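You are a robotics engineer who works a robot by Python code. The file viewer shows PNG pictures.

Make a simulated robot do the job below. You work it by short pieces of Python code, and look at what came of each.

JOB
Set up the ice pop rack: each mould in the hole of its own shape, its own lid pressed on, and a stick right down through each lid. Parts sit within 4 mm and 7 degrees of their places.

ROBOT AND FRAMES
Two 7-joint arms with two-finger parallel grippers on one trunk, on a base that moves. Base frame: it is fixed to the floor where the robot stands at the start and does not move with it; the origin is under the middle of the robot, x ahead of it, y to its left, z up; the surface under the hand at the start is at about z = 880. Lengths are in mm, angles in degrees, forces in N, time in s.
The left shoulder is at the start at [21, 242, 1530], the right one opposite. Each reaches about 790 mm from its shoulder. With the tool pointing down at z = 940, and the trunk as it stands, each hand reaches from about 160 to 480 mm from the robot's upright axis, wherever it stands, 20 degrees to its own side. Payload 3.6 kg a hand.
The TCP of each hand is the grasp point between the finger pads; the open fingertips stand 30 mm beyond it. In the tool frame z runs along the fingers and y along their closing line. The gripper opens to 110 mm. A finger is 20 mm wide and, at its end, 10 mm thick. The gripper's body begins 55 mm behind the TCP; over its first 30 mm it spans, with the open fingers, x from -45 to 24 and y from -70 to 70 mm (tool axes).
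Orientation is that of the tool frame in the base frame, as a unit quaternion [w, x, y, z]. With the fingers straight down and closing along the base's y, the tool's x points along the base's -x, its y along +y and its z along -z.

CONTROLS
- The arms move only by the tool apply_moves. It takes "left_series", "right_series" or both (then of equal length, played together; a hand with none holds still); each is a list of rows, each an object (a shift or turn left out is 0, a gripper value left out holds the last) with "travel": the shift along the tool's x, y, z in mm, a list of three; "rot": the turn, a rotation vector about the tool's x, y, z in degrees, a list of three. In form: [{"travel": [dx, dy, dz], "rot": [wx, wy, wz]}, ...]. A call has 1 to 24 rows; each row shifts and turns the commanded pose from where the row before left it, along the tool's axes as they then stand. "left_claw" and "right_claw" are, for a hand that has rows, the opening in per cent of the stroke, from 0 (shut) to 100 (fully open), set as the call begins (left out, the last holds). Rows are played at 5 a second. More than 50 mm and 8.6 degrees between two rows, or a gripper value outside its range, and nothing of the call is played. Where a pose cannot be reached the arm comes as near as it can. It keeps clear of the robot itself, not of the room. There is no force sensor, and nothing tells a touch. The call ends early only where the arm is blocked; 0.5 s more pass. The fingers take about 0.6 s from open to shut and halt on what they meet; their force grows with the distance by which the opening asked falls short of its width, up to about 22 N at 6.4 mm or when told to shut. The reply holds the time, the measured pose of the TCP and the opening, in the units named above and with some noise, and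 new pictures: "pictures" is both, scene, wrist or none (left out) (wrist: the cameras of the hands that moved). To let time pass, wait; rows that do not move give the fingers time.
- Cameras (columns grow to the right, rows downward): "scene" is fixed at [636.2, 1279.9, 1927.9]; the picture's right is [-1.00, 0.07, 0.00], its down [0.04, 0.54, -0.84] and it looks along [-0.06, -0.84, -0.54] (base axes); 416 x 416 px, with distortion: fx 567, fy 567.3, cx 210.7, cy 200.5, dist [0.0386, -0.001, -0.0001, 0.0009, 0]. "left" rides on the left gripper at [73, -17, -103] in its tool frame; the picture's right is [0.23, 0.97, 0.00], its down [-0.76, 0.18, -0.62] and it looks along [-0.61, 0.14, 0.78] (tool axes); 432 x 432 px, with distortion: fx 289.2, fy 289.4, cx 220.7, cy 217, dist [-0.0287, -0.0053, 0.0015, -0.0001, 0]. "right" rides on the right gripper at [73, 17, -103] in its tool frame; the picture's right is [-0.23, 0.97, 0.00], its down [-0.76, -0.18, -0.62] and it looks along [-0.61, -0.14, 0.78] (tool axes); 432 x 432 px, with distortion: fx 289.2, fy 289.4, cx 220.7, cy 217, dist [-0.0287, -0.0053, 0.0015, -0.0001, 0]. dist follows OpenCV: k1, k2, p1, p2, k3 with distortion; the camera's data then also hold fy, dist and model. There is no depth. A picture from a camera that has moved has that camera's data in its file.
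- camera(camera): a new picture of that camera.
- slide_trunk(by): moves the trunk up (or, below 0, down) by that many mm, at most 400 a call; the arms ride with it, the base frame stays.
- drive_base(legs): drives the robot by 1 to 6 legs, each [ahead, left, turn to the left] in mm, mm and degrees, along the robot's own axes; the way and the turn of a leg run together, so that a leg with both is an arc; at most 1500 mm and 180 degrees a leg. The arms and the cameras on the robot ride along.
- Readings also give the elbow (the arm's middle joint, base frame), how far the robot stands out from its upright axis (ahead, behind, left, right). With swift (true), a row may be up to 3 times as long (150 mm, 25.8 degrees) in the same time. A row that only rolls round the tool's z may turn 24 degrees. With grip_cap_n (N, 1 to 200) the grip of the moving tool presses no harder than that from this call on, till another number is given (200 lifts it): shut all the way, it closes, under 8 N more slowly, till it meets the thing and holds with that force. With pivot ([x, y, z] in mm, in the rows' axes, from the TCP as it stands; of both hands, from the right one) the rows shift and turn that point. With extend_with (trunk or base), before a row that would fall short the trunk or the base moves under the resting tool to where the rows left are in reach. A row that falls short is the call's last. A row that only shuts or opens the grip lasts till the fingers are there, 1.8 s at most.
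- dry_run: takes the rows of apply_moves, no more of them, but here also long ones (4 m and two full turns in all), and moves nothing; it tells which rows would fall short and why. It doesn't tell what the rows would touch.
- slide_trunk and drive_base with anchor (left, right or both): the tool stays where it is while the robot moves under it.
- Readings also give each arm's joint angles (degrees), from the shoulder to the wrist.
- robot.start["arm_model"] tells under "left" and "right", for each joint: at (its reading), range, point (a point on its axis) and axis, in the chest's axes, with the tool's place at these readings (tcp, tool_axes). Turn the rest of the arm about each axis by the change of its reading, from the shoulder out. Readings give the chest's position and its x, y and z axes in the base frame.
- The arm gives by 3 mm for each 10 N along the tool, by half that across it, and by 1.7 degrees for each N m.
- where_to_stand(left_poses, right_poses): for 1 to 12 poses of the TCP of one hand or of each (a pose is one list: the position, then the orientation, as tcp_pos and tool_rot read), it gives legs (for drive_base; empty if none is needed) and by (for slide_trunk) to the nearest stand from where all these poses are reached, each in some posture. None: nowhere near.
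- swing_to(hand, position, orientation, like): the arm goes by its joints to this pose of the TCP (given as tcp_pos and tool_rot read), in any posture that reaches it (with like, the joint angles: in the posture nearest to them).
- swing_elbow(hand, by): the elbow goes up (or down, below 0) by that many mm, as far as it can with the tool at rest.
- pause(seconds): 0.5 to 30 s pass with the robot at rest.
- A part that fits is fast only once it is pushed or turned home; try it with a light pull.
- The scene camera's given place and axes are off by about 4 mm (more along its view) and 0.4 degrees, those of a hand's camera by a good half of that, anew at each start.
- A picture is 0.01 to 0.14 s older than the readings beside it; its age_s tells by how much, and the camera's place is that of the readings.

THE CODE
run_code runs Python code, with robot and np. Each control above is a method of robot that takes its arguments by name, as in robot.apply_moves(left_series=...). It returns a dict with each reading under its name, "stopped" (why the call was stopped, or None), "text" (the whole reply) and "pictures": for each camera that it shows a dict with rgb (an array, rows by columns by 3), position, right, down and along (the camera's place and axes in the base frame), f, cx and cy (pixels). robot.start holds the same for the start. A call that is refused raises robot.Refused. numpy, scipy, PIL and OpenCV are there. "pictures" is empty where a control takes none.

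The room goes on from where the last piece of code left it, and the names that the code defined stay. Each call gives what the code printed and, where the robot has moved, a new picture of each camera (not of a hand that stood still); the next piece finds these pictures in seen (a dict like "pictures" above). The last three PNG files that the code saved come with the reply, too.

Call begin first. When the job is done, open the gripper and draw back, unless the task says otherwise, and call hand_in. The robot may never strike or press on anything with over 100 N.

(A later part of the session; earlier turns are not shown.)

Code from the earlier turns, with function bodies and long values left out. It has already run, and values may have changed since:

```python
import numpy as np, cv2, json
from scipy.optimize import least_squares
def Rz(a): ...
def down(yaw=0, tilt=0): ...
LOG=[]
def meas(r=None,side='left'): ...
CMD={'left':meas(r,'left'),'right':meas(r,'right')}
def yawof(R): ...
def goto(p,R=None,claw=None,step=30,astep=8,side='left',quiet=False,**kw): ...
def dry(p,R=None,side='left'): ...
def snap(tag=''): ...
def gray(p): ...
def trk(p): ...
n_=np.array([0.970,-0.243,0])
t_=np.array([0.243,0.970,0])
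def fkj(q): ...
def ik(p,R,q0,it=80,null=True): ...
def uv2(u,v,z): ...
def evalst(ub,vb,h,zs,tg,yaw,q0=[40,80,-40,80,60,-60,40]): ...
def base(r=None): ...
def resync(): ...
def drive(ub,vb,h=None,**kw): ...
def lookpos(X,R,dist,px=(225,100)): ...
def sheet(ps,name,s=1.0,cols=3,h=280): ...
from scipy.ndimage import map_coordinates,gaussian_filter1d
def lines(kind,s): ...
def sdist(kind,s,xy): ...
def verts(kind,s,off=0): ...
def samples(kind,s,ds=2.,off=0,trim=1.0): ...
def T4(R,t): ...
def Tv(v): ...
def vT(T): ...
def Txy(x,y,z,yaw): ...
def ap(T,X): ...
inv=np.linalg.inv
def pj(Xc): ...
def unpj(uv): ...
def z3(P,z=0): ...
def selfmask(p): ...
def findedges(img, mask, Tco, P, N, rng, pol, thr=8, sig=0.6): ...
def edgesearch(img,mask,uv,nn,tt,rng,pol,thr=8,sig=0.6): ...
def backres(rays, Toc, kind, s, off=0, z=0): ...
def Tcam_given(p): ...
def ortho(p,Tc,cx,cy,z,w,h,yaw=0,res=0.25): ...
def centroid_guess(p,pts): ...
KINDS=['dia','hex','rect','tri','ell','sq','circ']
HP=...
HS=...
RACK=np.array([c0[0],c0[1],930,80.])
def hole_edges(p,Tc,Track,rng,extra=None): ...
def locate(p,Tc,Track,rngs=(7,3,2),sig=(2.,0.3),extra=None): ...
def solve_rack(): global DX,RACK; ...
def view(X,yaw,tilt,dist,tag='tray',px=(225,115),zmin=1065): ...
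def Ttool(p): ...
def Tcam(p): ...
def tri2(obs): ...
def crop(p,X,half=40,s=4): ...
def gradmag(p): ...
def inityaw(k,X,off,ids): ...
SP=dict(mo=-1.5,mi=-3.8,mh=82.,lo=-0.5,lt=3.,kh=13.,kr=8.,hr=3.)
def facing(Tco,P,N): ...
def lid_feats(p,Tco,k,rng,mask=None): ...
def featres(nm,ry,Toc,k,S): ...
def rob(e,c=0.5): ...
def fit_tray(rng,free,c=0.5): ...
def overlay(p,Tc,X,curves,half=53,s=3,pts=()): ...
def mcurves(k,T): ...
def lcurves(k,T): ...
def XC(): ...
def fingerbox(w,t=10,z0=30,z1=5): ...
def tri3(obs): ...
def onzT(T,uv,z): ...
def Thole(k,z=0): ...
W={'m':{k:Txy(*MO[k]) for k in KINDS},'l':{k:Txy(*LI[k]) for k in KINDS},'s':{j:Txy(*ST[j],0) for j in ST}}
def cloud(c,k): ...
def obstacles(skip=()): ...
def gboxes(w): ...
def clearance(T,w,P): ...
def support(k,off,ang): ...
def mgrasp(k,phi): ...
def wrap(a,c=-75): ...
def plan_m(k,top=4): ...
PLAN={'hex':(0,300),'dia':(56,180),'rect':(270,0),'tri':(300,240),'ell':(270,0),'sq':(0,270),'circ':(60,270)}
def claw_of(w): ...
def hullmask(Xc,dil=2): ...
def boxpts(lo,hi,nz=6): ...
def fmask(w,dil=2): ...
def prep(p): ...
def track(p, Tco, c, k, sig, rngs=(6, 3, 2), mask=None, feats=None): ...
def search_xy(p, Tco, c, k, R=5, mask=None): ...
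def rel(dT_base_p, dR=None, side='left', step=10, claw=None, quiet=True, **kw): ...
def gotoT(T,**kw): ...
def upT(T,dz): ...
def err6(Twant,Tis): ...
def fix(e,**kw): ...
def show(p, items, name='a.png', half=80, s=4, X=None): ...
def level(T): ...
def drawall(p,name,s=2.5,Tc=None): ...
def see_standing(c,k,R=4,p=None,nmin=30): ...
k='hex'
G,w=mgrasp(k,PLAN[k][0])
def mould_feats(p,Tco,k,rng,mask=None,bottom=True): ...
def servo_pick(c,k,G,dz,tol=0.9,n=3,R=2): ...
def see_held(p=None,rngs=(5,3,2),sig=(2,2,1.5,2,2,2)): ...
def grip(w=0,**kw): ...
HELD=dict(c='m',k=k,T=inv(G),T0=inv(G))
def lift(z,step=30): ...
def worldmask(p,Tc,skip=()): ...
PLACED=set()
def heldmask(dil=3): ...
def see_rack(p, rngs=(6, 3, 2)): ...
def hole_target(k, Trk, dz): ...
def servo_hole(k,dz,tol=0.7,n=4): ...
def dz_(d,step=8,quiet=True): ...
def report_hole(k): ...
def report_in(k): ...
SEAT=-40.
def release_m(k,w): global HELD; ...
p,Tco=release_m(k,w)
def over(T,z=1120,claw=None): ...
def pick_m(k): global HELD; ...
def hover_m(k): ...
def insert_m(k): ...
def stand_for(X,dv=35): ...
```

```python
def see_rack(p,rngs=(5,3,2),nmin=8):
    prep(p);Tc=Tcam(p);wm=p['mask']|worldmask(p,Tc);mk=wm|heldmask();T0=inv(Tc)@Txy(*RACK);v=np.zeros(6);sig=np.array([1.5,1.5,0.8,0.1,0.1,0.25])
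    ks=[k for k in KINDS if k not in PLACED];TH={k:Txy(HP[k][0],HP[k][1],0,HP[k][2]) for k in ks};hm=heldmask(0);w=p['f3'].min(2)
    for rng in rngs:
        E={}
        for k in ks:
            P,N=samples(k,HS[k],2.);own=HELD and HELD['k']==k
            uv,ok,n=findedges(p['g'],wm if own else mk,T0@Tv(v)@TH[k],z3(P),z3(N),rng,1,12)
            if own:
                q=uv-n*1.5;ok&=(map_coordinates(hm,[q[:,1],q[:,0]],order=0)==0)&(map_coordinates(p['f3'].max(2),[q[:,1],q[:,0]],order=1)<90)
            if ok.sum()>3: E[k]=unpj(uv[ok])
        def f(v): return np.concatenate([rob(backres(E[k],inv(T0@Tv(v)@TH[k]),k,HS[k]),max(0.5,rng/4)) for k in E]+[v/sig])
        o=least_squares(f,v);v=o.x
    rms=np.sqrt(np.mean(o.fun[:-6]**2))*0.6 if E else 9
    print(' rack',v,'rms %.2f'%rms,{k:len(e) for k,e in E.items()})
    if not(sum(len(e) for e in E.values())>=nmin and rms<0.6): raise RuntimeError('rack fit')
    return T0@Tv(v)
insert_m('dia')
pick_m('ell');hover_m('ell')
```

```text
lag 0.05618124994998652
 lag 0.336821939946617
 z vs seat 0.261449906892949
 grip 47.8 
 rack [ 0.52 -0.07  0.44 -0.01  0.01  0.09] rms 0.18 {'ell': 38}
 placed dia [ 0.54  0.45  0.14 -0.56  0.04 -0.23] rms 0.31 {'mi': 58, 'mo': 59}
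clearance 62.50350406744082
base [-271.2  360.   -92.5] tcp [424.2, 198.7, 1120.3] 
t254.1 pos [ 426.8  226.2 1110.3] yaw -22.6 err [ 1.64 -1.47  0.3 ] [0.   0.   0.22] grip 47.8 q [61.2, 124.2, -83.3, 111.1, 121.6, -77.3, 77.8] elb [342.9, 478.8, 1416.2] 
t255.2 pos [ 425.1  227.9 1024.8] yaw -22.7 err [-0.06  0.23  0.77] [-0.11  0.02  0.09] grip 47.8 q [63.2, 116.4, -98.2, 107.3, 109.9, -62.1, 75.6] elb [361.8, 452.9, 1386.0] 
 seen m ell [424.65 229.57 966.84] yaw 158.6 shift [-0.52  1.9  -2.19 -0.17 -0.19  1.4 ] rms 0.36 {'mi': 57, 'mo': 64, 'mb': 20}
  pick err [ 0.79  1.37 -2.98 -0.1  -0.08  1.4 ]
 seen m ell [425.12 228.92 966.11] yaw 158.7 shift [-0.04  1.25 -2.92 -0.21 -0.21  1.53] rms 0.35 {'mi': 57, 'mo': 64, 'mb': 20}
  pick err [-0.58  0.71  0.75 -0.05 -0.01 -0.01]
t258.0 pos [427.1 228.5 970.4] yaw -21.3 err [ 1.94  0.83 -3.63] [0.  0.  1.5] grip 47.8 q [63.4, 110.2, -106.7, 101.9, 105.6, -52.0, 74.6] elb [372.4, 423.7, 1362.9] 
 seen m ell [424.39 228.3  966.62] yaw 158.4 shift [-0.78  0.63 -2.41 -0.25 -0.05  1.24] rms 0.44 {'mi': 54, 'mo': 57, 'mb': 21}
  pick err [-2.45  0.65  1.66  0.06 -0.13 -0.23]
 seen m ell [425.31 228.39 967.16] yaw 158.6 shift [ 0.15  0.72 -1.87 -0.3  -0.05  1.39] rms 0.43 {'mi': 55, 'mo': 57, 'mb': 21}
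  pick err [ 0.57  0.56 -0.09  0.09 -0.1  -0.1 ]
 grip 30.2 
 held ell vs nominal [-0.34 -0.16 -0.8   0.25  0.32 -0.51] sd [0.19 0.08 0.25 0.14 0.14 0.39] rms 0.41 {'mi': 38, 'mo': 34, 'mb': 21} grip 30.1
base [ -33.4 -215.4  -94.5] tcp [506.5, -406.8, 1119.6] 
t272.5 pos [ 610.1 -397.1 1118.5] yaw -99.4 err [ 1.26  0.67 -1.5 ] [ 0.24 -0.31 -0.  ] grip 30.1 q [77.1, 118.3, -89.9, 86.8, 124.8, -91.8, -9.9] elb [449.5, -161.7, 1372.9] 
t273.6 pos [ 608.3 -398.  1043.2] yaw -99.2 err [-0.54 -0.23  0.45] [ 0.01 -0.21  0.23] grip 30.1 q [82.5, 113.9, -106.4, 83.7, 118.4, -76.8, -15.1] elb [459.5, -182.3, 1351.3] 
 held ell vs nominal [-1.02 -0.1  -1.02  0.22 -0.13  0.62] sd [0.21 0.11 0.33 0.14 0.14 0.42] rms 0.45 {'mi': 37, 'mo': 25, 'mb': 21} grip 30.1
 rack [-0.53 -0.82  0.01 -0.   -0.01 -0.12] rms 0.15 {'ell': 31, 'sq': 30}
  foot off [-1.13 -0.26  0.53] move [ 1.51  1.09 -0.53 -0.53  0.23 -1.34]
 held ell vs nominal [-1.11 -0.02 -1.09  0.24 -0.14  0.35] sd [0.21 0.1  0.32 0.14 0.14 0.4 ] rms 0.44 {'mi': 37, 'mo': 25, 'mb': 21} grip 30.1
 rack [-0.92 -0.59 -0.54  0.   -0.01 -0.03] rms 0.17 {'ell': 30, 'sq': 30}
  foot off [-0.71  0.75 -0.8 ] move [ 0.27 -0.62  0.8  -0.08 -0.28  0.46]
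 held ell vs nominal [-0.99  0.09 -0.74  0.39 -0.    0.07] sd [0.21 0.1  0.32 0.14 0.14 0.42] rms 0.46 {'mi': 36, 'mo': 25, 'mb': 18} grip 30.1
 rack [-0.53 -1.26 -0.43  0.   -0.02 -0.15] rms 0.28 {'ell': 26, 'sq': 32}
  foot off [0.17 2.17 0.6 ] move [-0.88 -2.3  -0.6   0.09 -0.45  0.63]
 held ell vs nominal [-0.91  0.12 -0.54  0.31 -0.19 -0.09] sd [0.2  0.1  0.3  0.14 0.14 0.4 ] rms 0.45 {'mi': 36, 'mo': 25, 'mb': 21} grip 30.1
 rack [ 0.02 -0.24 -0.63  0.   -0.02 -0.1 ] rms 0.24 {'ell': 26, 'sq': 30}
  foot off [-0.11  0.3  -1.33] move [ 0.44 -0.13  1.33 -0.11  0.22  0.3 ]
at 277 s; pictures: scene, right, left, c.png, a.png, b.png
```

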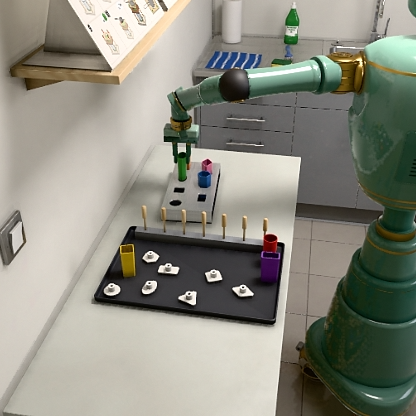

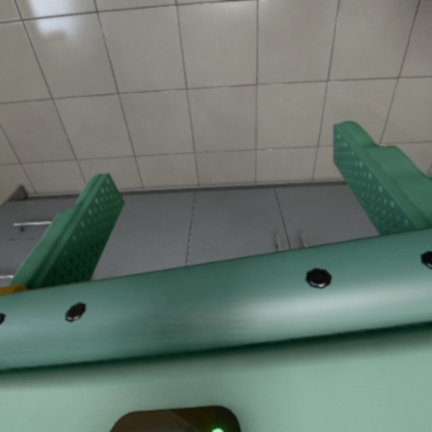

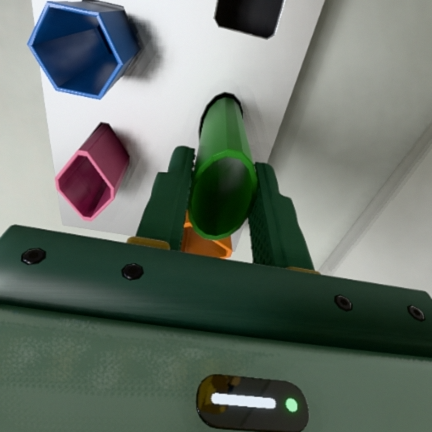

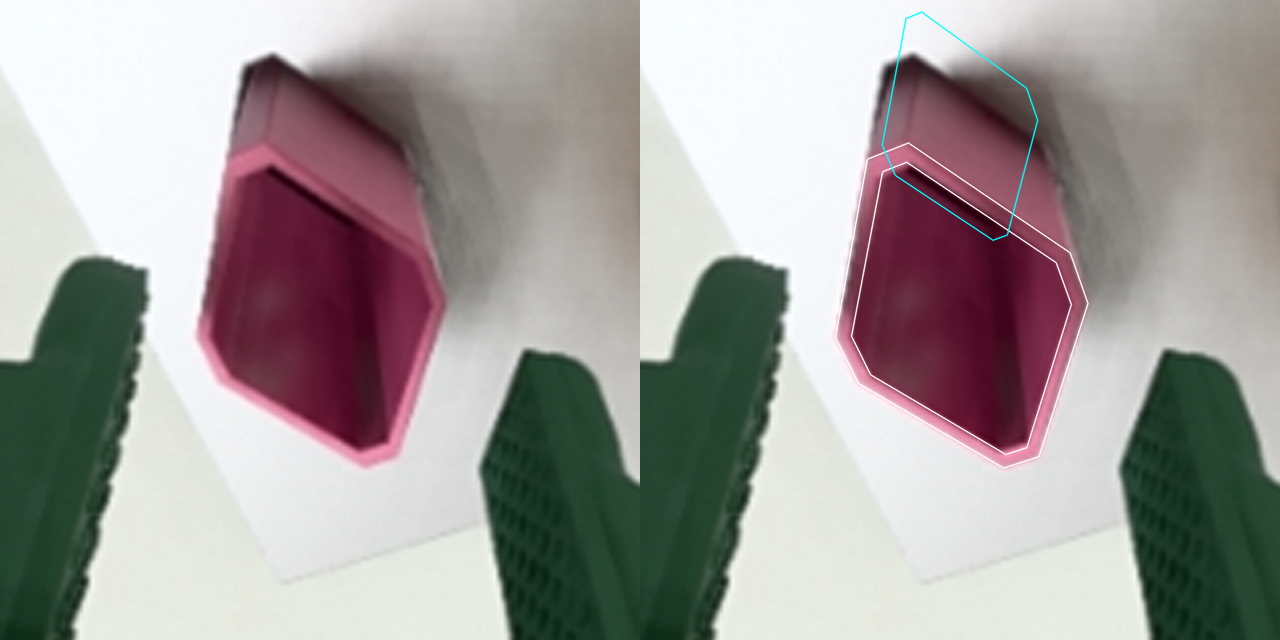

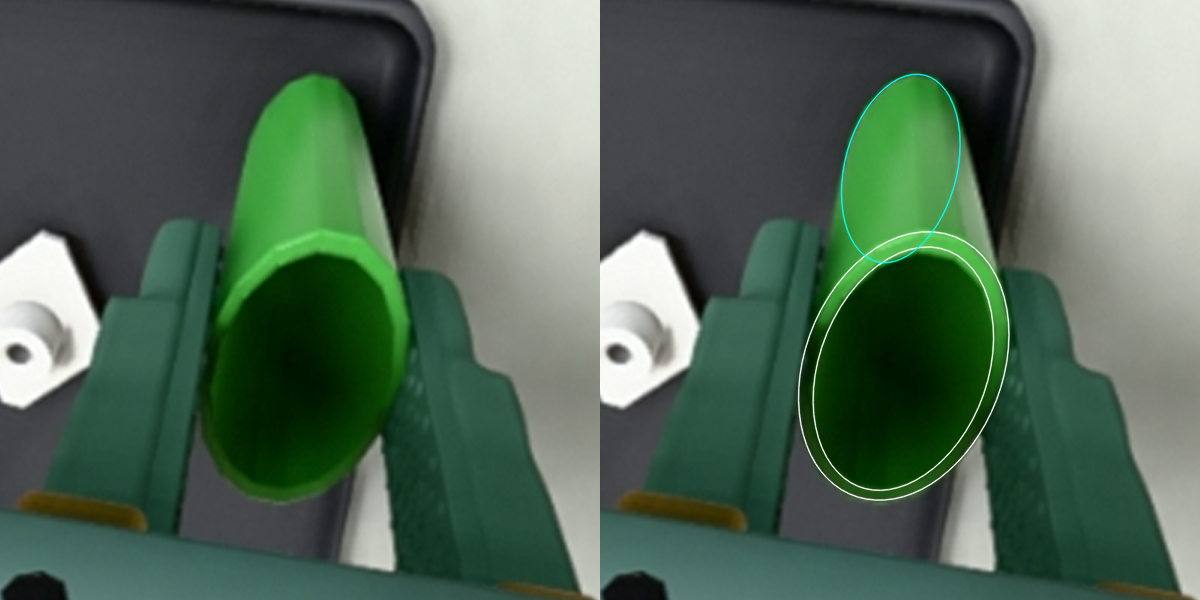

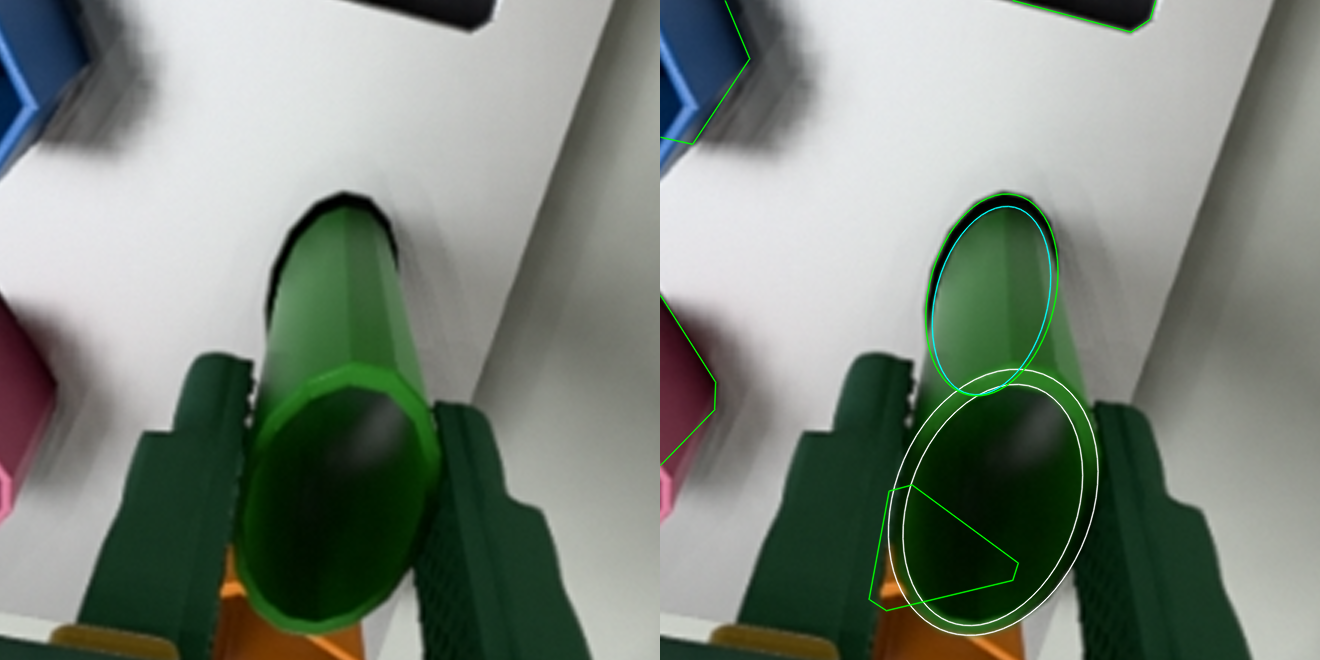

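```python
insert_m('ell')
pick_m('sq');hover_m('sq')
```

```text
lag 1.7473015613569487
 lag 1.6228064657509549
 z vs seat -1.1284151326716483
 grip 45.1 
 rack [-0.34 -0.43  0.03 -0.   -0.   -0.01] rms 0.10 {'sq': 30}
 placed ell [ 0.69 -0.72 -1.54 -0.08 -0.5  -0.1 ] rms 0.35 {'mi': 57, 'mo': 64}
clearance 52.635724711482204
base [-17.7 266.4 -94.5] tcp [739.2, 70.1, 1115.8] 
t289.7 pos [ 768.6   39.4 1110.2] yaw -83.5 err [-1.3   1.27  0.2 ] [0.24 0.09 0.21] grip 54.1 q [76.4, 109.6, -90.1, 73.3, 127.2, -92.1, 0.8] elb [593.1, 259.9, 1362.6] 
t290.9 pos [ 767.7   39.8 1025.6] yaw -83.7 err [-2.2   1.67  0.7 ] [ 0.25 -0.07  0.05] grip 54.1 q [75.7, 103.6, -106.6, 68.6, 127.2, -72.2, -9.2] elb [594.5, 234.6, 1346.0] 
 seen m sq [771.24  38.98 969.73] yaw 6.4 shift [ 1.34  0.86 -0.17 -0.17 -0.02  0.1 ] rms 0.22 {'mi': 60, 'mo': 68, 'mb': 15}
  pick err [ 4.02 -0.71 -0.66 -0.23  0.02  0.03]
 seen m sq [771.83  39.53 969.56] yaw 6.3 shift [ 1.93  1.41 -0.34 -0.18  0.    0.03] rms 0.24 {'mi': 60, 'mo': 68, 'mb': 15}
  pick err [-0.17 -0.48 -0.35  0.31 -0.02  0.01]
t293.7 pos [772.9  38.5 973.7] yaw -83.7 err [ 3.    0.37 -1.2 ] [-0.32 -0.02  0.05] grip 54.1 q [73.9, 96.3, -118.3, 60.7, 136.0, -60.2, -19.8] elb [597.0, 196.9, 1331.7] 
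 seen m sq [772.13  38.82 968.99] yaw 5.9 shift [ 2.23  0.69 -0.91 -0.31  0.1  -0.36] rms 0.33 {'mi': 55, 'mo': 61, 'mb': 15}
  pick err [-0.48  0.43  0.78  0.28  0.06 -0.31]
 grip 36.3 
 held sq vs nominal [-0.22  0.01  0.7  -0.03  0.92  0.21] sd [0.27 0.17 0.24 0.1  0.54 0.49] rms 0.26 {'mi': 30, 'mo': 30, 'mb': 15} grip 36.3
base [ -21.6 -114.2  -94.6] tcp [673.5, -336.5, 1120.3] 
t303.8 pos [ 623.8 -322.3 1121.8] yaw -100.3 err [ 1.44 -0.57  1.8 ] [ 0.13  0.01 -0.17] grip 36.3 q [72.1, 117.9, -86.5, 90.8, 125.0, -89.1, -7.0] elb [482.1, -77.0, 1380.7] 
t304.9 pos [ 621.8 -321.8 1041.9] yaw -100.3 err [-0.56 -0.07  0.65] [ 0.13  0.01 -0.17] grip 36.3 q [76.0, 113.1, -102.2, 87.8, 118.0, -73.6, -12.4] elb [491.3, -94.4, 1362.1] 
 held sq vs nominal [ 0.05 -0.05  0.65  0.02  1.51 -0.35] sd [0.26 0.17 0.24 0.1  0.49 0.47] rms 0.27 {'mi': 30, 'mo': 30, 'mb': 15} grip 36.3
 rack [ 0.23 -0.26 -0.36  0.04 -0.   -0.06] rms 0.20 {'rect': 53, 'sq': 25, 'circ': 27}
  foot off [-1.8   0.87  1.3 ] move [ 0.87 -0.49 -1.3  -0.25 -0.61  0.63]
 held sq vs nominal [-0.03 -0.07  0.62  0.01  1.47 -0.38] sd [0.26 0.17 0.25 0.11 0.49 0.48] rms 0.28 {'mi': 30, 'mo': 30, 'mb': 15} grip 36.3
 rack [ 0.18 -0.6  -0.8   0.04  0.01 -0.09] rms 0.20 {'rect': 51, 'sq': 29, 'circ': 26}
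  foot off [-0.46 -0.12  0.36] move [ 0.44  0.52 -0.36 -0.26 -0.01  0.17]
 held sq vs nominal [ 0.07 -0.04  0.64  0.03  1.62 -0.33] sd [0.25 0.17 0.25 0.11 0.48 0.47] rms 0.30 {'mi': 30, 'mo': 30, 'mb': 15} grip 36.3
 rack [-0.06 -0.91 -0.63  0.05  0.   -0.09] rms 0.25 {'rect': 53, 'sq': 33, 'circ': 27}
  foot off [1.35 0.64 0.17] move [-1.54 -0.36 -0.17 -0.19 -0.12  0.09]
 held sq vs nominal [ 0.01 -0.04  0.67  0.05  1.24 -0.21] sd [0.27 0.17 0.25 0.1  0.48 0.47] rms 0.28 {'mi': 30, 'mo': 29, 'mb': 15} grip 36.3
 rack [ 0.25 -0.03  0.34  0.05 -0.02 -0.03] rms 0.25 {'rect': 51, 'sq': 27, 'circ': 26}
  foot off [-0.11 -0.94 -0.22] move [ 0.37  0.57  0.22  0.25  0.17 -0.52]
 held sq vs nominal [ 0.03 -0.02  0.69  0.03  1.39 -0.24] sd [0.26 0.17 0.25 0.1  0.48 0.47] rms 0.30 {'mi': 30, 'mo': 29, 'mb': 15} grip 36.3
 rack [-0.07 -0.39 -0.13  0.05 -0.01  0.01] rms 0.26 {'rect': 51, 'sq': 34, 'circ': 26}
  foot off [ 0.82 -0.38 -0.85] move [-0.9   0.06  0.85  0.21 -0.05  0.02]
 held sq vs nominal [-0.01 -0.01  0.71  0.06  1.23 -0.13] sd [0.26 0.17 0.25 0.1  0.48 0.47] rms 0.29 {'mi': 30, 'mo': 30, 'mb': 15} grip 36.3
 rack [-0.19 -0.76 -0.27  0.05 -0.01 -0.09] rms 0.26 {'rect': 53, 'sq': 23, 'circ': 27}
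  foot off [-0.21  0.7   0.08] move [ 0.52 -0.18 -0.08 -0.34  0.2  -0.09]
at 312 s; pictures: scene, right, left, c.png, a.png, b.png
```

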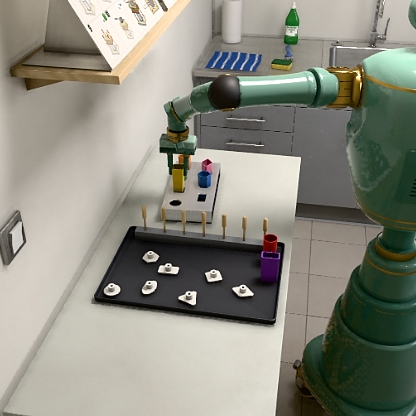

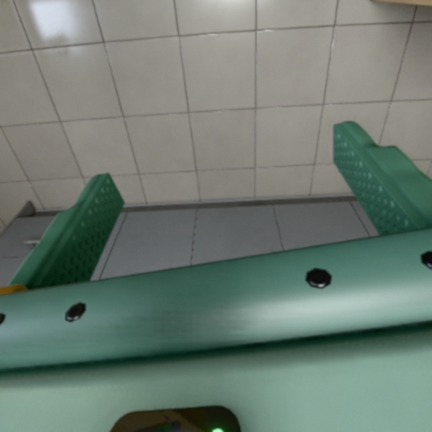

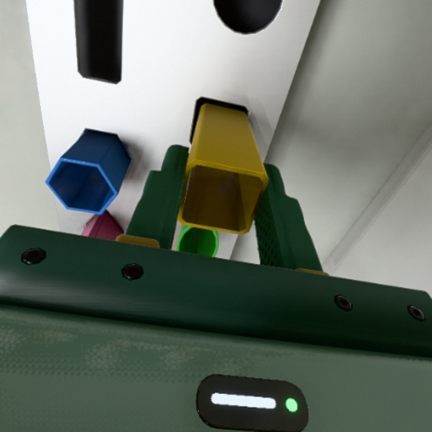

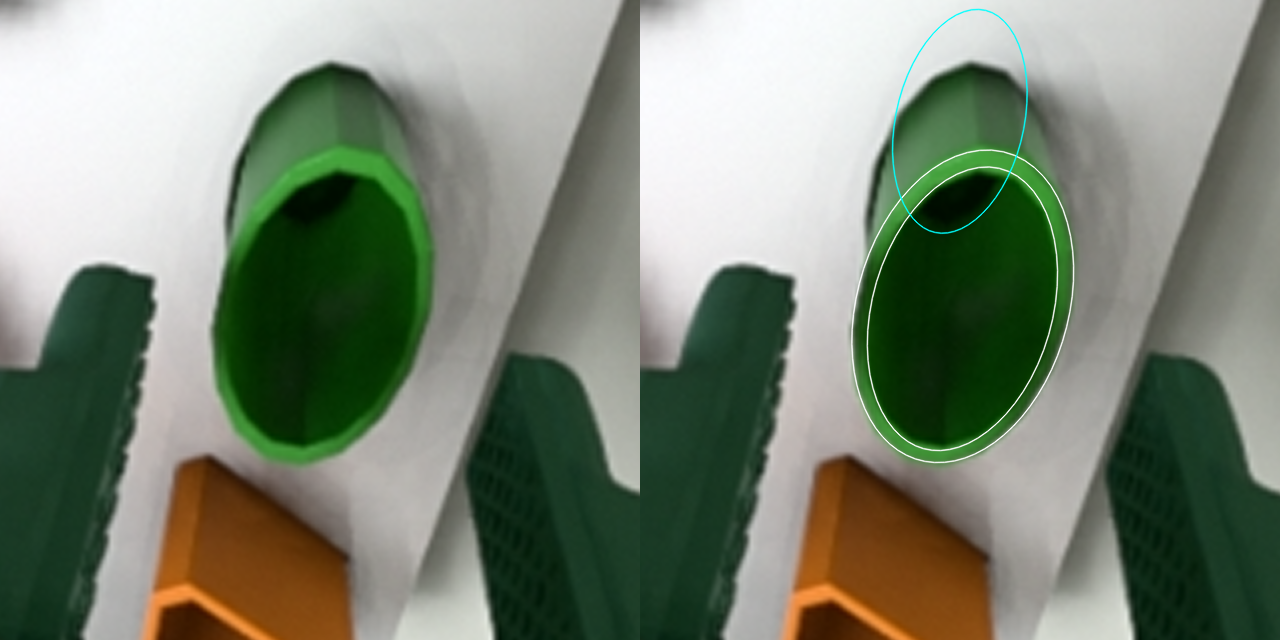

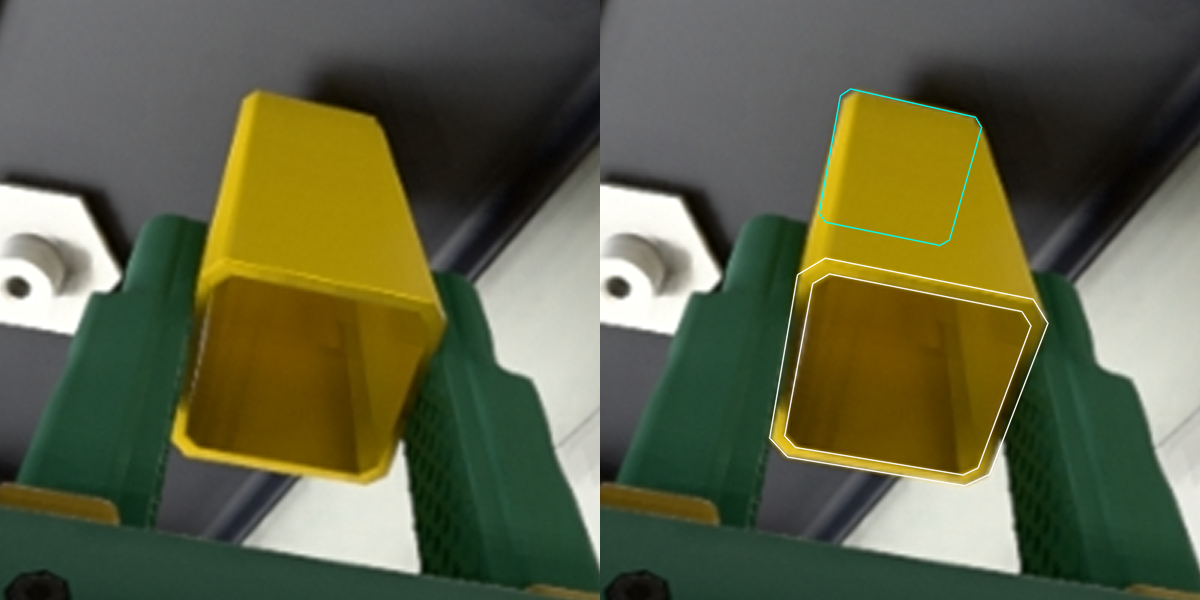

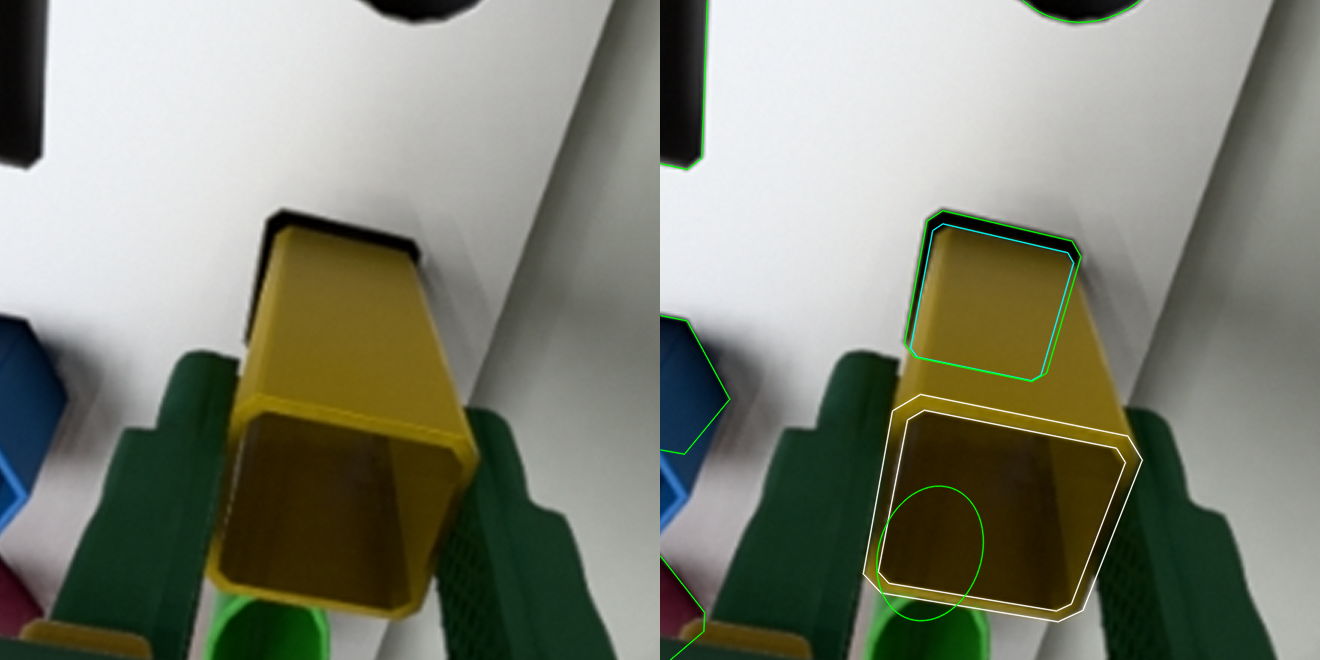

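```python
_mf=mould_feats
def mould_feats(p,Tco,k,rng,mask=None,bottom=True):
    out=_mf(p,Tco,k,rng,mask,bottom)
    if not bottom: return out
    mask=p['mask'] if mask is None else mask
    Vt=verts(k,HS[k],SP['mo']);Vb=verts(k,HS[k],SP['mo'])*(1+(SP['mb']-SP['mo'])/np.mean(np.linalg.norm(samples(k,HS[k],2,SP['mo'])[0],axis=1)))
    c=inv(Tco)[:3,3];az=np.arctan2(-c[1],-c[0]);a=(np.arctan2(Vb[:,1]-c[1],Vb[:,0]-c[0])-az+np.pi)%(2*np.pi)-np.pi
    if np.linalg.norm(c[:2])<50: return out
    sat=p['f3'].max(2)-p['f3'].min(2)
    for j in (a.argmin(),a.argmax()):
        A=np.r_[Vb[j],-SP['mh']];B=np.r_[Vt[j],0];P=A+np.linspace(0.04,0.45,12)[:,None]*(B-A)
        uv=pj(ap(Tco,P));tt=pj(ap(Tco,P+(B-A)*0.01))-uv;nn=uv-pj(ap(Tco,P*[0,0,1]))
        e,ok,n=edgesearch(sat,mask,uv,nn,tt,rng,-1,6)
        if ok.sum()>3: out.append((('line',tuple(A),tuple(B)),unpj(e[ok]),e[ok]))
    return out
_fr=featres
def featres(nm,ry,Toc,k,S):
    if isinstance(nm,tuple):
        A=np.array(nm[1])-Toc[:3,3];B=np.array(nm[2])-Toc[:3,3];n=np.cross(A,B);n/=np.linalg.norm(n);return (ry@Toc[:3,:3].T)@n*289
    return _fr(nm,ry,Toc,k,S)
_tr=track
def track(*a,**kw):
    T,i=_tr(*a,**kw);i['n']={(nm if isinstance(nm,str) else 'side%d'%j):len(r) for j,(nm,r,_) in enumerate(i['F'])};return T,i
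p,Tco,Tcr=servo_hole('sq',5,0.7)
show(p,[('m','sq',Tco)]+[('h',kk,Tcr@Txy(HP[kk][0],HP[kk][1],0,HP[kk][2])) for kk in KINDS],half=50,s=6,X=ap(Tco,[[0,0,-70]])[0],name='b.png');
```

```text
held sq vs nominal [-0.05 -0.    0.71  0.03  1.37 -0.22] sd [0.26 0.17 0.25 0.11 0.28 0.42] rms 0.28 {'mi': 30, 'mo': 30, 'mb': 15, 'side3': 12} grip 36.3
 rack [ 0.45 -0.74  0.11  0.06 -0.02 -0.  ] rms 0.26 {'rect': 53, 'sq': 26, 'circ': 27}
  foot off [0.35 0.67 0.12] move [-0.35 -0.99 -0.12  0.21 -0.    0.48]
 held sq vs nominal [ 0.01 -0.04  0.67  0.02  1.43 -0.31] sd [0.25 0.17 0.25 0.1  0.27 0.42] rms 0.27 {'mi': 30, 'mo': 29, 'mb': 15, 'side3': 12} grip 36.3
 rack [-0.25 -0.24 -0.03  0.05 -0.01 -0.09] rms 0.25 {'rect': 51, 'sq': 31, 'circ': 25}
  foot off [ 0.29 -0.65  0.64] move [-0.34  0.29 -0.64  0.24 -0.03  0.1 ]
 held sq vs nominal [-0.07 -0.04  0.69  0.06  1.37 -0.23] sd [0.26 0.17 0.24 0.1  0.29 0.41] rms 0.25 {'mi': 30, 'mo': 29, 'mb': 15, 'side3': 12} grip 36.3
 rack [-0.3   0.31 -0.51  0.04 -0.   -0.05] rms 0.26 {'rect': 51, 'sq': 22, 'circ': 26}
  foot off [-0.67 -0.33 -0.16] move [ 0.67  0.81  0.16 -0.32  0.   -0.44]
 held sq vs nominal [-0.04  0.01  0.74  0.03  1.36 -0.19] sd [0.26 0.17 0.25 0.11 0.28 0.42] rms 0.26 {'mi': 30, 'mo': 29, 'mb': 15, 'side3': 12} grip 36.3
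 rack [-0.26 -0.94 -0.22  0.05 -0.01 -0.05] rms 0.26 {'rect': 52, 'sq': 24, 'circ': 26}
  foot off [0.03 0.08 0.51] move [-0.05 -0.28 -0.51  0.13 -0.01  0.27]
at 315 s; pictures: scene, b.png
```

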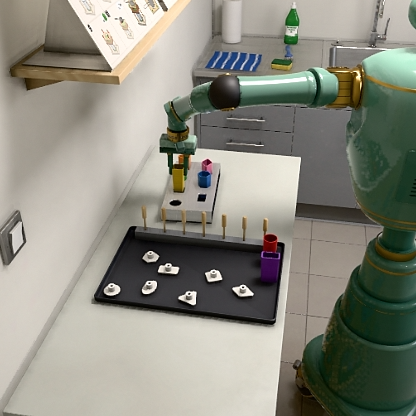

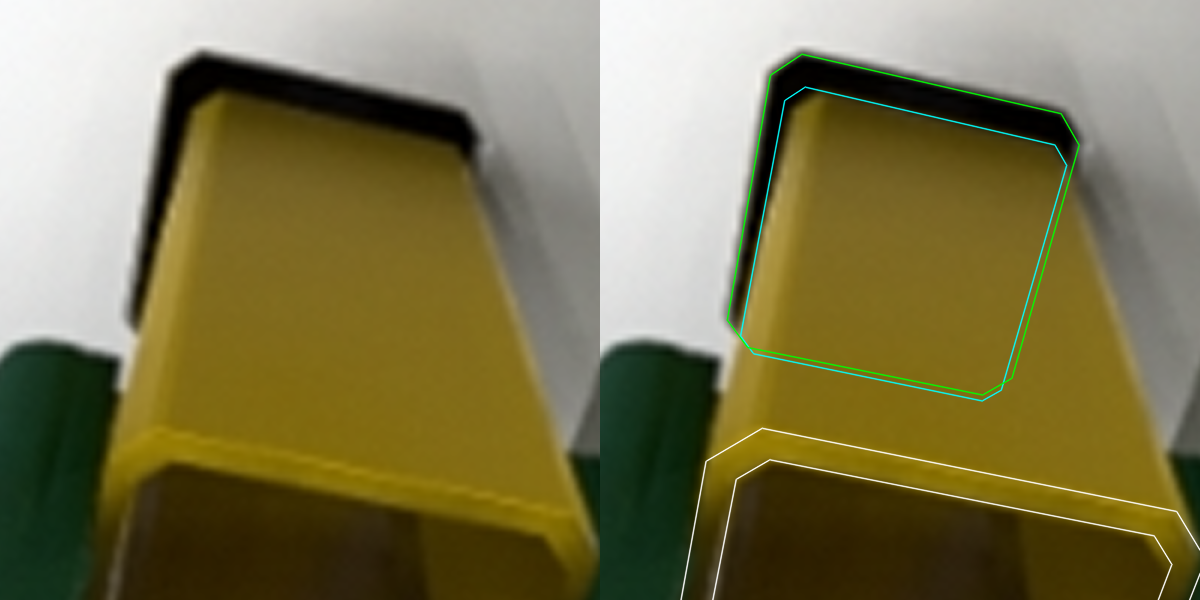

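```python
insert_m('sq')
pick_m('rect');hover_m('rect')
```

```text
lag 0.7330033536326255
 lag 0.8998860405112055
 z vs seat 1.0215760551780022
 grip 50.4 
 rack [ 0.64 -0.7  -0.25  0.02  0.01 -0.14] rms 0.19 {'rect': 53, 'circ': 27}
 placed sq [ 0.75  0.42  1.05 -0.08 -0.21  0.33] rms 0.28 {'mi': 59, 'mo': 68}
clearance 15.04698172582171
base [-268.   208.8  -94.4] tcp [461.6, 57.1, 1119.6] 
t328.4 pos [ 386.8   89.5 1111.3] yaw -12.3 err [ 0.88 -1.49  1.3 ] [ 0.54 -0.29  0.21] grip 45.2 q [51.6, 127.9, -84.0, 111.7, 122.6, -66.5, 81.1] elb [296.2, 319.2, 1453.4] 
t329.5 pos [ 388.4   89.4 1024.3] yaw -12.5 err [ 2.48 -1.59  0.74] [ 0.34 -0.04 -0.02] grip 45.2 q [53.5, 118.2, -96.8, 107.1, 111.5, -53.3, 80.7] elb [320.2, 287.3, 1414.1] 
 seen m rect [386.48  91.05 965.99] yaw 167.7 shift [ 0.56  0.05 -2.57  0.17 -0.41  0.18] rms 0.30 {'mi': 45, 'mo': 70, 'mb': 11, 'side3': 12, 'side4': 12}
  pick err [-1.75  2.08 -3.38 -0.33  0.17  0.29]
 seen m rect [385.68  91.52 965.86] yaw 167.5 shift [-0.24  0.53 -2.7  -0.18 -0.27 -0.05] rms 0.30 {'mi': 47, 'mo': 69, 'mb': 11, 'side3': 12, 'side4': 12}
  pick err [ 1.28 -0.64  0.22  0.1  -0.38  0.  ]
t332.2 pos [384.2  90.9 972.6] yaw -12.5 err [-1.72 -0.09 -0.96] [-0.06  0.47 -0.02] grip 45.2 q [53.1, 111.5, -104.3, 102.8, 107.3, -43.2, 79.2] elb [327.0, 259.7, 1392.1] 
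 seen m rect [385.74  91.46 966.54] yaw 167.9 shift [-0.18  0.47 -2.02  0.13 -0.45  0.43] rms 0.38 {'mi': 49, 'mo': 61, 'mb': 11, 'side3': 12, 'side4': 12}
  pick err [ 1.76 -0.57 -0.98  0.06 -0.41  0.53]
 seen m rect [385.85  91.55 966.85] yaw 167.4 shift [-0.07  0.55 -1.71 -0.21 -0.45 -0.12] rms 0.40 {'mi': 49, 'mo': 60, 'mb': 31, 'side3': 12, 'side4': 12}
  pick err [-0.15  0.15  1.01  0.17  0.15 -0.42]
 grip 26.4 
 held rect vs nominal [ 0.43 -0.12  0.99  0.44  0.36 -0.97] sd [0.16 0.15 0.26 0.13 0.11 0.35] rms 0.38 {'mi': 15, 'mo': 23, 'mb': 28, 'side3': 12} grip 26.3
base [-35.8 -82.6 -94.3] tcp [543.5, -249.6, 1119.1] 
t344.3 pos [ 550.  -268.6 1120.8] yaw -98.8 err [-0.23  1.71  0.8 ] [ 0.16 -0.03  0.03] grip 26.3 q [68.8, 124.6, -86.5, 109.7, 120.9, -83.7, 4.3] elb [466.5, -9.8, 1405.0] 
t345.3 pos [ 548.2 -270.2 1040. ] yaw -98.6 err [-2.03  0.11 -0.95] [ 0.16 -0.03  0.19] grip 26.3 q [71.7, 118.5, -101.0, 106.6, 110.1, -69.7, 2.0] elb [476.5, -30.7, 1377.9] 
 held rect vs nominal [-0.78 -0.09 -0.41  0.5  -0.16 -0.62] sd [0.17 0.19 0.29 0.16 0.12 0.38] rms 0.35 {'mi': 13, 'mo': 20, 'mb': 28, 'side3': 12} grip 26.3
 rack [ 1.07  0.63  0.39 -0.02 -0.01 -0.07] rms 0.16 {'rect': 21, 'circ': 60}
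  foot off [-2.43 -0.68 -2.04] move [ 2.63  1.79  2.03 -0.71  0.13 -0.46]
 held rect vs nominal [-0.98 -0.27 -0.66  0.82 -0.27 -0.86] sd [0.21 0.19 0.3  0.15 0.13 0.37] rms 0.37 {'mi': 15, 'mo': 17, 'mb': 28, 'side3': 12} grip 26.3
 rack [ 0.64  0.38  0.1  -0.02  0.   -0.07] rms 0.14 {'rect': 38, 'circ': 60}
  foot off [0.85 0.84 0.01] move [-1.27 -0.36 -0.02 -0.31 -0.27  0.3 ]
 held rect vs nominal [-0.8  -0.05 -0.29  0.67 -0.21 -0.79] sd [0.18 0.17 0.29 0.14 0.12 0.36] rms 0.35 {'mi': 17, 'mo': 19, 'mb': 28, 'side3': 12} grip 26.3
 rack [ 1.17  0.1   0.31 -0.03 -0.   -0.08] rms 0.17 {'rect': 33, 'circ': 60}
  foot off [ 2.69 -0.13  0.63] move [-2.96 -0.03 -0.62  0.1  -0.17  0.23]
 held rect vs nominal [-0.83  0.04 -0.28  0.52 -0.24 -0.7 ] sd [0.17 0.16 0.27 0.13 0.12 0.35] rms 0.35 {'mi': 17, 'mo': 20, 'mb': 28, 'side3': 12} grip 26.3
 rack [ 0.87  0.37  1.54 -0.05 -0.04 -0.09] rms 0.18 {'rect': 19, 'circ': 60}
  foot off [-0.71 -0.12 -0.33] move [ 0.72 -0.2   0.33  0.2   0.    0.1 ]
 held rect vs nominal [-0.78 -0.05 -0.3   0.59 -0.18 -0.99] sd [0.17 0.2  0.28 0.16 0.12 0.39] rms 0.36 {'mi': 15, 'mo': 20, 'mb': 28, 'side3': 12} grip 26.3
 rack [ 0.69 -0.24  0.08 -0.02  0.   -0.11] rms 0.14 {'rect': 24, 'circ': 60}
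  foot off [-0.49  0.07  0.06] move [ 0.23  0.51 -0.07 -0.38 -0.17 -0.06]
at 350 s; pictures: scene, right, left, c.png, a.png, b.png
```

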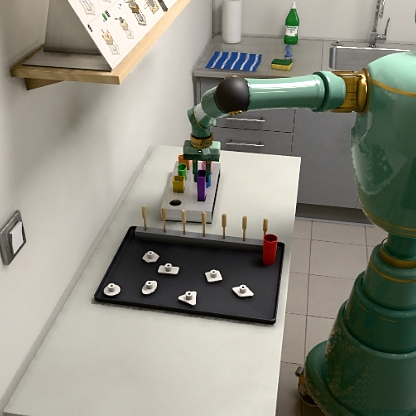

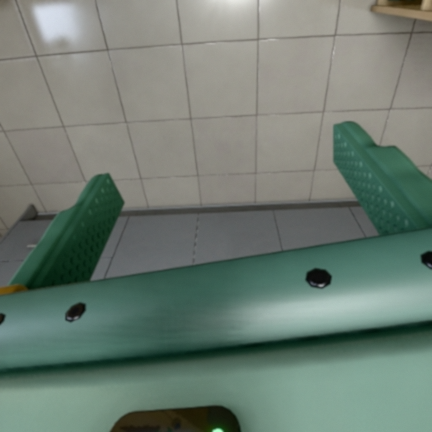

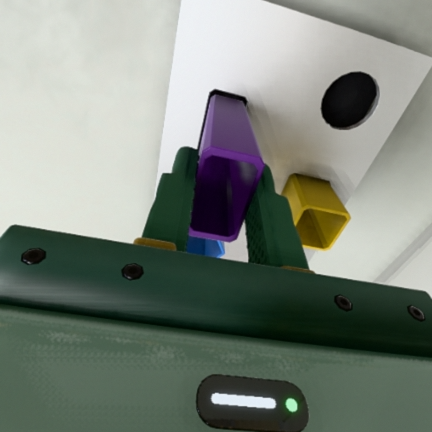

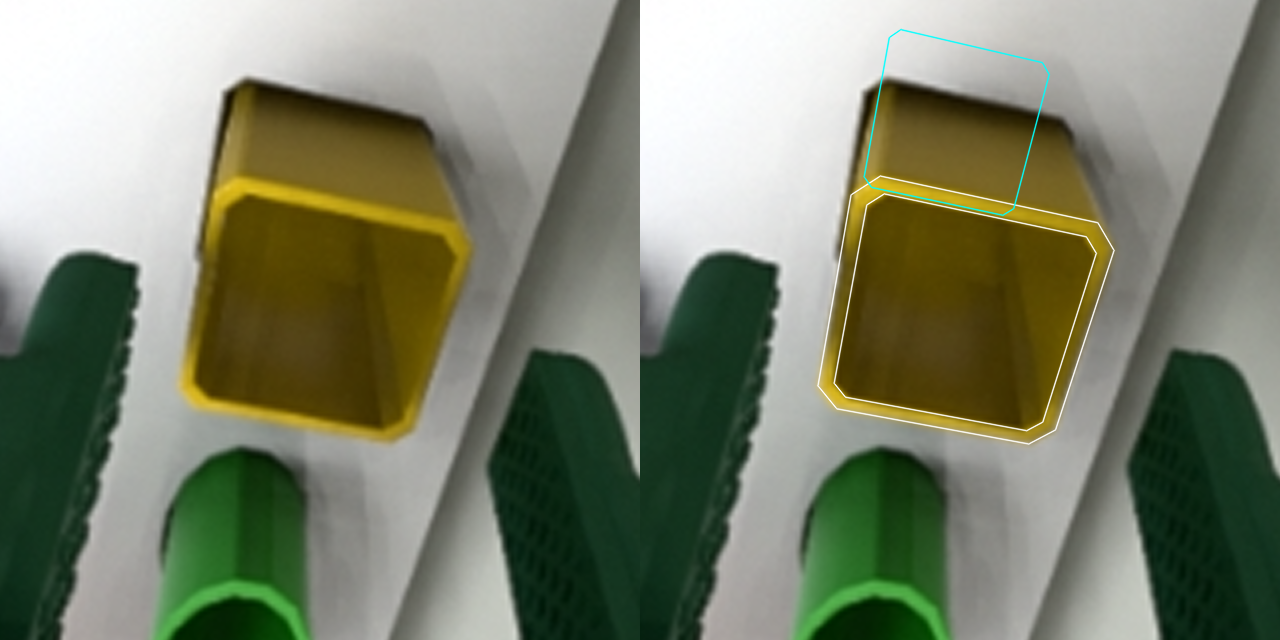

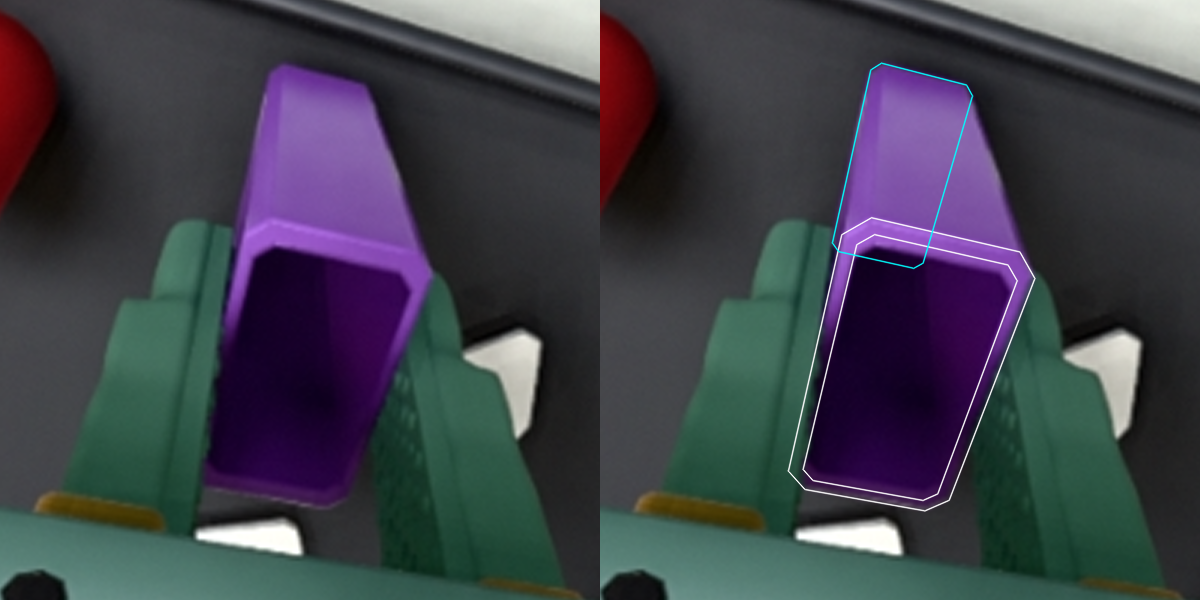

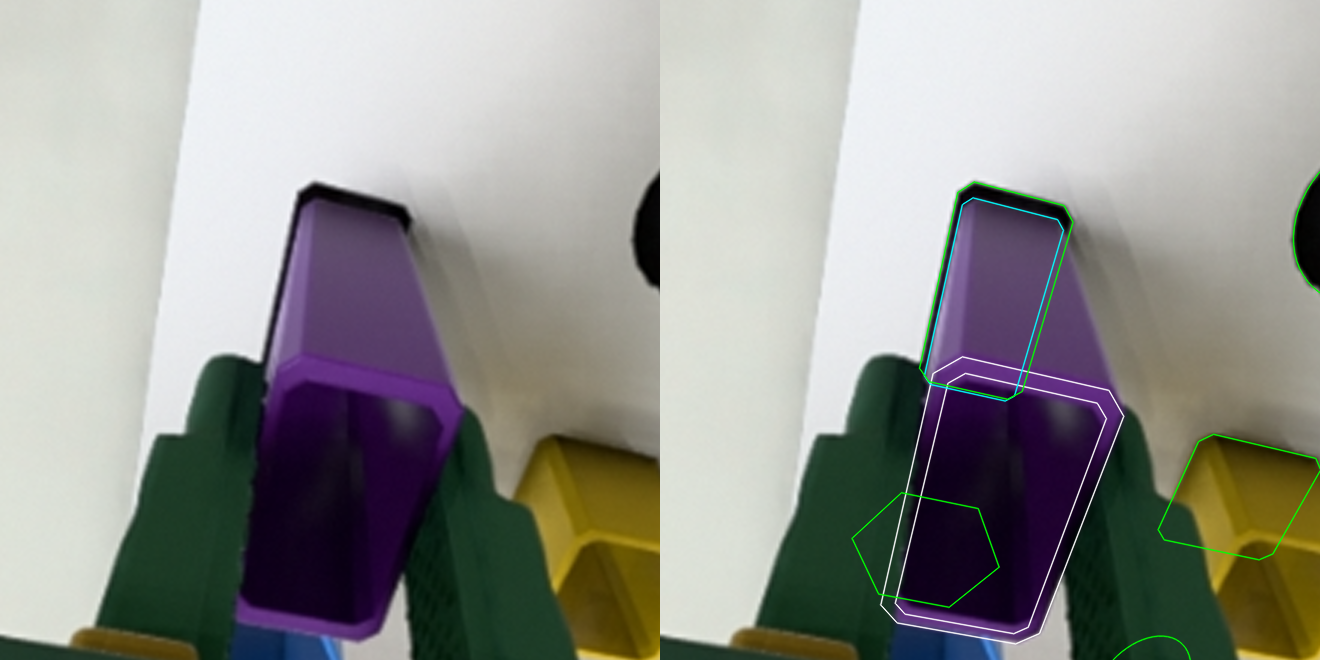

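```python
insert_m('rect')
pick_m('circ');hover_m('circ')
```

```text
lag 0.43011086040905866
 lag 0.2113168939033585
 z vs seat -0.9778880631436095
 grip 41.2 
 rack [-0.08  0.27  0.38 -0.02 -0.01  0.01] rms 0.18 {'circ': 60}
 placed rect [-1.06 -0.33 -2.28  0.71  1.24 -0.1 ] rms 0.44 {'mi': 60, 'mo': 62}
clearance 14.992453576842706
base [-269.8  138.1  -94.9] tcp [376.0, 4.5, 1126.3] 
t363.8 pos [ 378.3   14.9 1109. ] yaw -29.7 err [ 2.99 -0.13 -1.  ] [-0.03 -0.11  0.34] grip 57.5 q [53.5, 127.1, -83.9, 110.9, 122.8, -68.4, 64.8] elb [286.5, 250.8, 1448.2] 
t364.9 pos [ 376.    16.  1023.1] yaw -29.9 err [ 0.69  0.97 -1.07] [0.03 0.11 0.09] grip 57.5 q [55.7, 117.6, -97.6, 106.6, 111.3, -54.5, 64.1] elb [307.5, 219.4, 1405.0] 
 seen m circ [372.44  14.7  968.46] yaw 0.0 shift [-2.87 -0.32 -0.71 -0.11 -0.23 -0.  ] rms 0.23 {'mi': 54, 'mo': 62, 'mb': 21, 'side3': 12, 'side4': 12}
  pick err [-2.84 -1.26  0.59  0.02 -0.13 -0.09]
 seen m circ [373.1   14.69 968.78] yaw 0.0 shift [-2.21 -0.33 -0.39 -0.07 -0.29  0.  ] rms 0.22 {'mi': 54, 'mo': 62, 'mb': 22, 'side3': 12, 'side4': 12}
  pick err [-0.21  0.42 -0.71 -0.02 -0.06 -0.1 ]
t367.7 pos [373.6  14.1 974.6] yaw -29.9 err [-1.71 -0.93  0.43] [0.   0.   0.09] grip 57.5 q [56.2, 111.2, -104.6, 102.4, 106.7, -46.4, 64.1] elb [318.9, 194.9, 1383.1] 
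 seen m circ [372.4   15.8  968.36] yaw 0.0 shift [-2.91  0.77 -0.8  -0.22 -0.2  -0.  ] rms 0.26 {'mi': 54, 'mo': 57, 'mb': 22, 'side3': 12, 'side4': 12}
  pick err [-0.81  0.35 -0.66  0.09 -0.13 -0.11]
 grip 38.4 
 held circ vs nominal [-1.07  0.43 -0.81  0.15 -0.46 -0.  ] sd [0.15 0.12 0.23 0.11 0.1  0.01] rms 0.28 {'mi': 31, 'mo': 35, 'mb': 22, 'side3': 12, 'side4': 12} grip 38.4
base [-16.1 -31.7 -94.3] tcp [577.0, -215.7, 1120.8] 
t375.9 pos [ 635.9 -245.6 1122.3] yaw -40.1 err [-0.68  0.25  2.3 ] [ 0.04 -0.23 -0.28] grip 38.4 q [54.7, 119.3, -79.5, 94.2, 129.7, -78.1, 49.5] elb [507.9, -6.2, 1418.6] 
t377.7 pos [ 633.7 -244.8 1046.4] yaw -40.1 err [-2.88  1.05  3.64] [ 0.04 -0.23 -0.28] grip 38.4 q [57.1, 113.1, -91.7, 91.8, 122.8, -65.2, 46.1] elb [519.7, -30.5, 1391.7] 
 held circ vs nominal [-0.68  0.38 -1.77  0.03 -0.35 -0.  ] sd [0.17 0.13 0.26 0.13 0.11 0.01] rms 0.35 {'mi': 27, 'mo': 28, 'mb': 22, 'side3': 12, 'side4': 12} grip 38.4
 rack [ 0.49 -0.68  0.03  0.    0.   -0.03] rms 0.08 {'circ': 28}
  foot off [-3.74  1.56  2.74] move [ 3.78 -1.74 -2.74  0.12  0.02 -0.  ]
 held circ vs nominal [-0.83  0.44 -1.65 -0.08 -0.47 -0.  ] sd [0.2  0.14 0.28 0.14 0.13 0.01] rms 0.39 {'mi': 27, 'mo': 27, 'mb': 22, 'side3': 12, 'side4': 12} grip 38.4
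 rack [ 0.69  1.43 -0.19  0.    0.01  0.09] rms 0.09 {'circ': 33}
  foot off [ 0.76 -0.39 -0.41] move [-0.66  0.19  0.41  0.13  0.06 -0.  ]
 held circ vs nominal [-0.6   0.35 -1.88  0.02 -0.27 -0.  ] sd [0.18 0.15 0.28 0.14 0.12 0.01] rms 0.37 {'mi': 26, 'mo': 29, 'mb': 22, 'side3': 12, 'side4': 12} grip 38.4
 rack [ 0.45 -0.01 -0.04  0.    0.    0.01] rms 0.11 {'circ': 31}
  foot off [ 2.12 -1.41 -1.5 ] move [-2.08  1.22  1.49  0.12  0.02 -0.  ]
 held circ vs nominal [-0.64  0.4  -1.8   0.04 -0.27 -0.  ] sd [0.18 0.15 0.27 0.14 0.12 0.01] rms 0.37 {'mi': 27, 'mo': 28, 'mb': 22, 'side3': 12, 'side4': 12} grip 38.4
 rack [ 0.08 -0.45  0.01  0.    0.   -0.02] rms 0.07 {'circ': 28}
  foot off [-0.15 -0.52 -0.34] move [ 0.14  0.26  0.34  0.17 -0.   -0.  ]
at 382 s; pictures: scene, right, left, c.png, a.png, b.png
```

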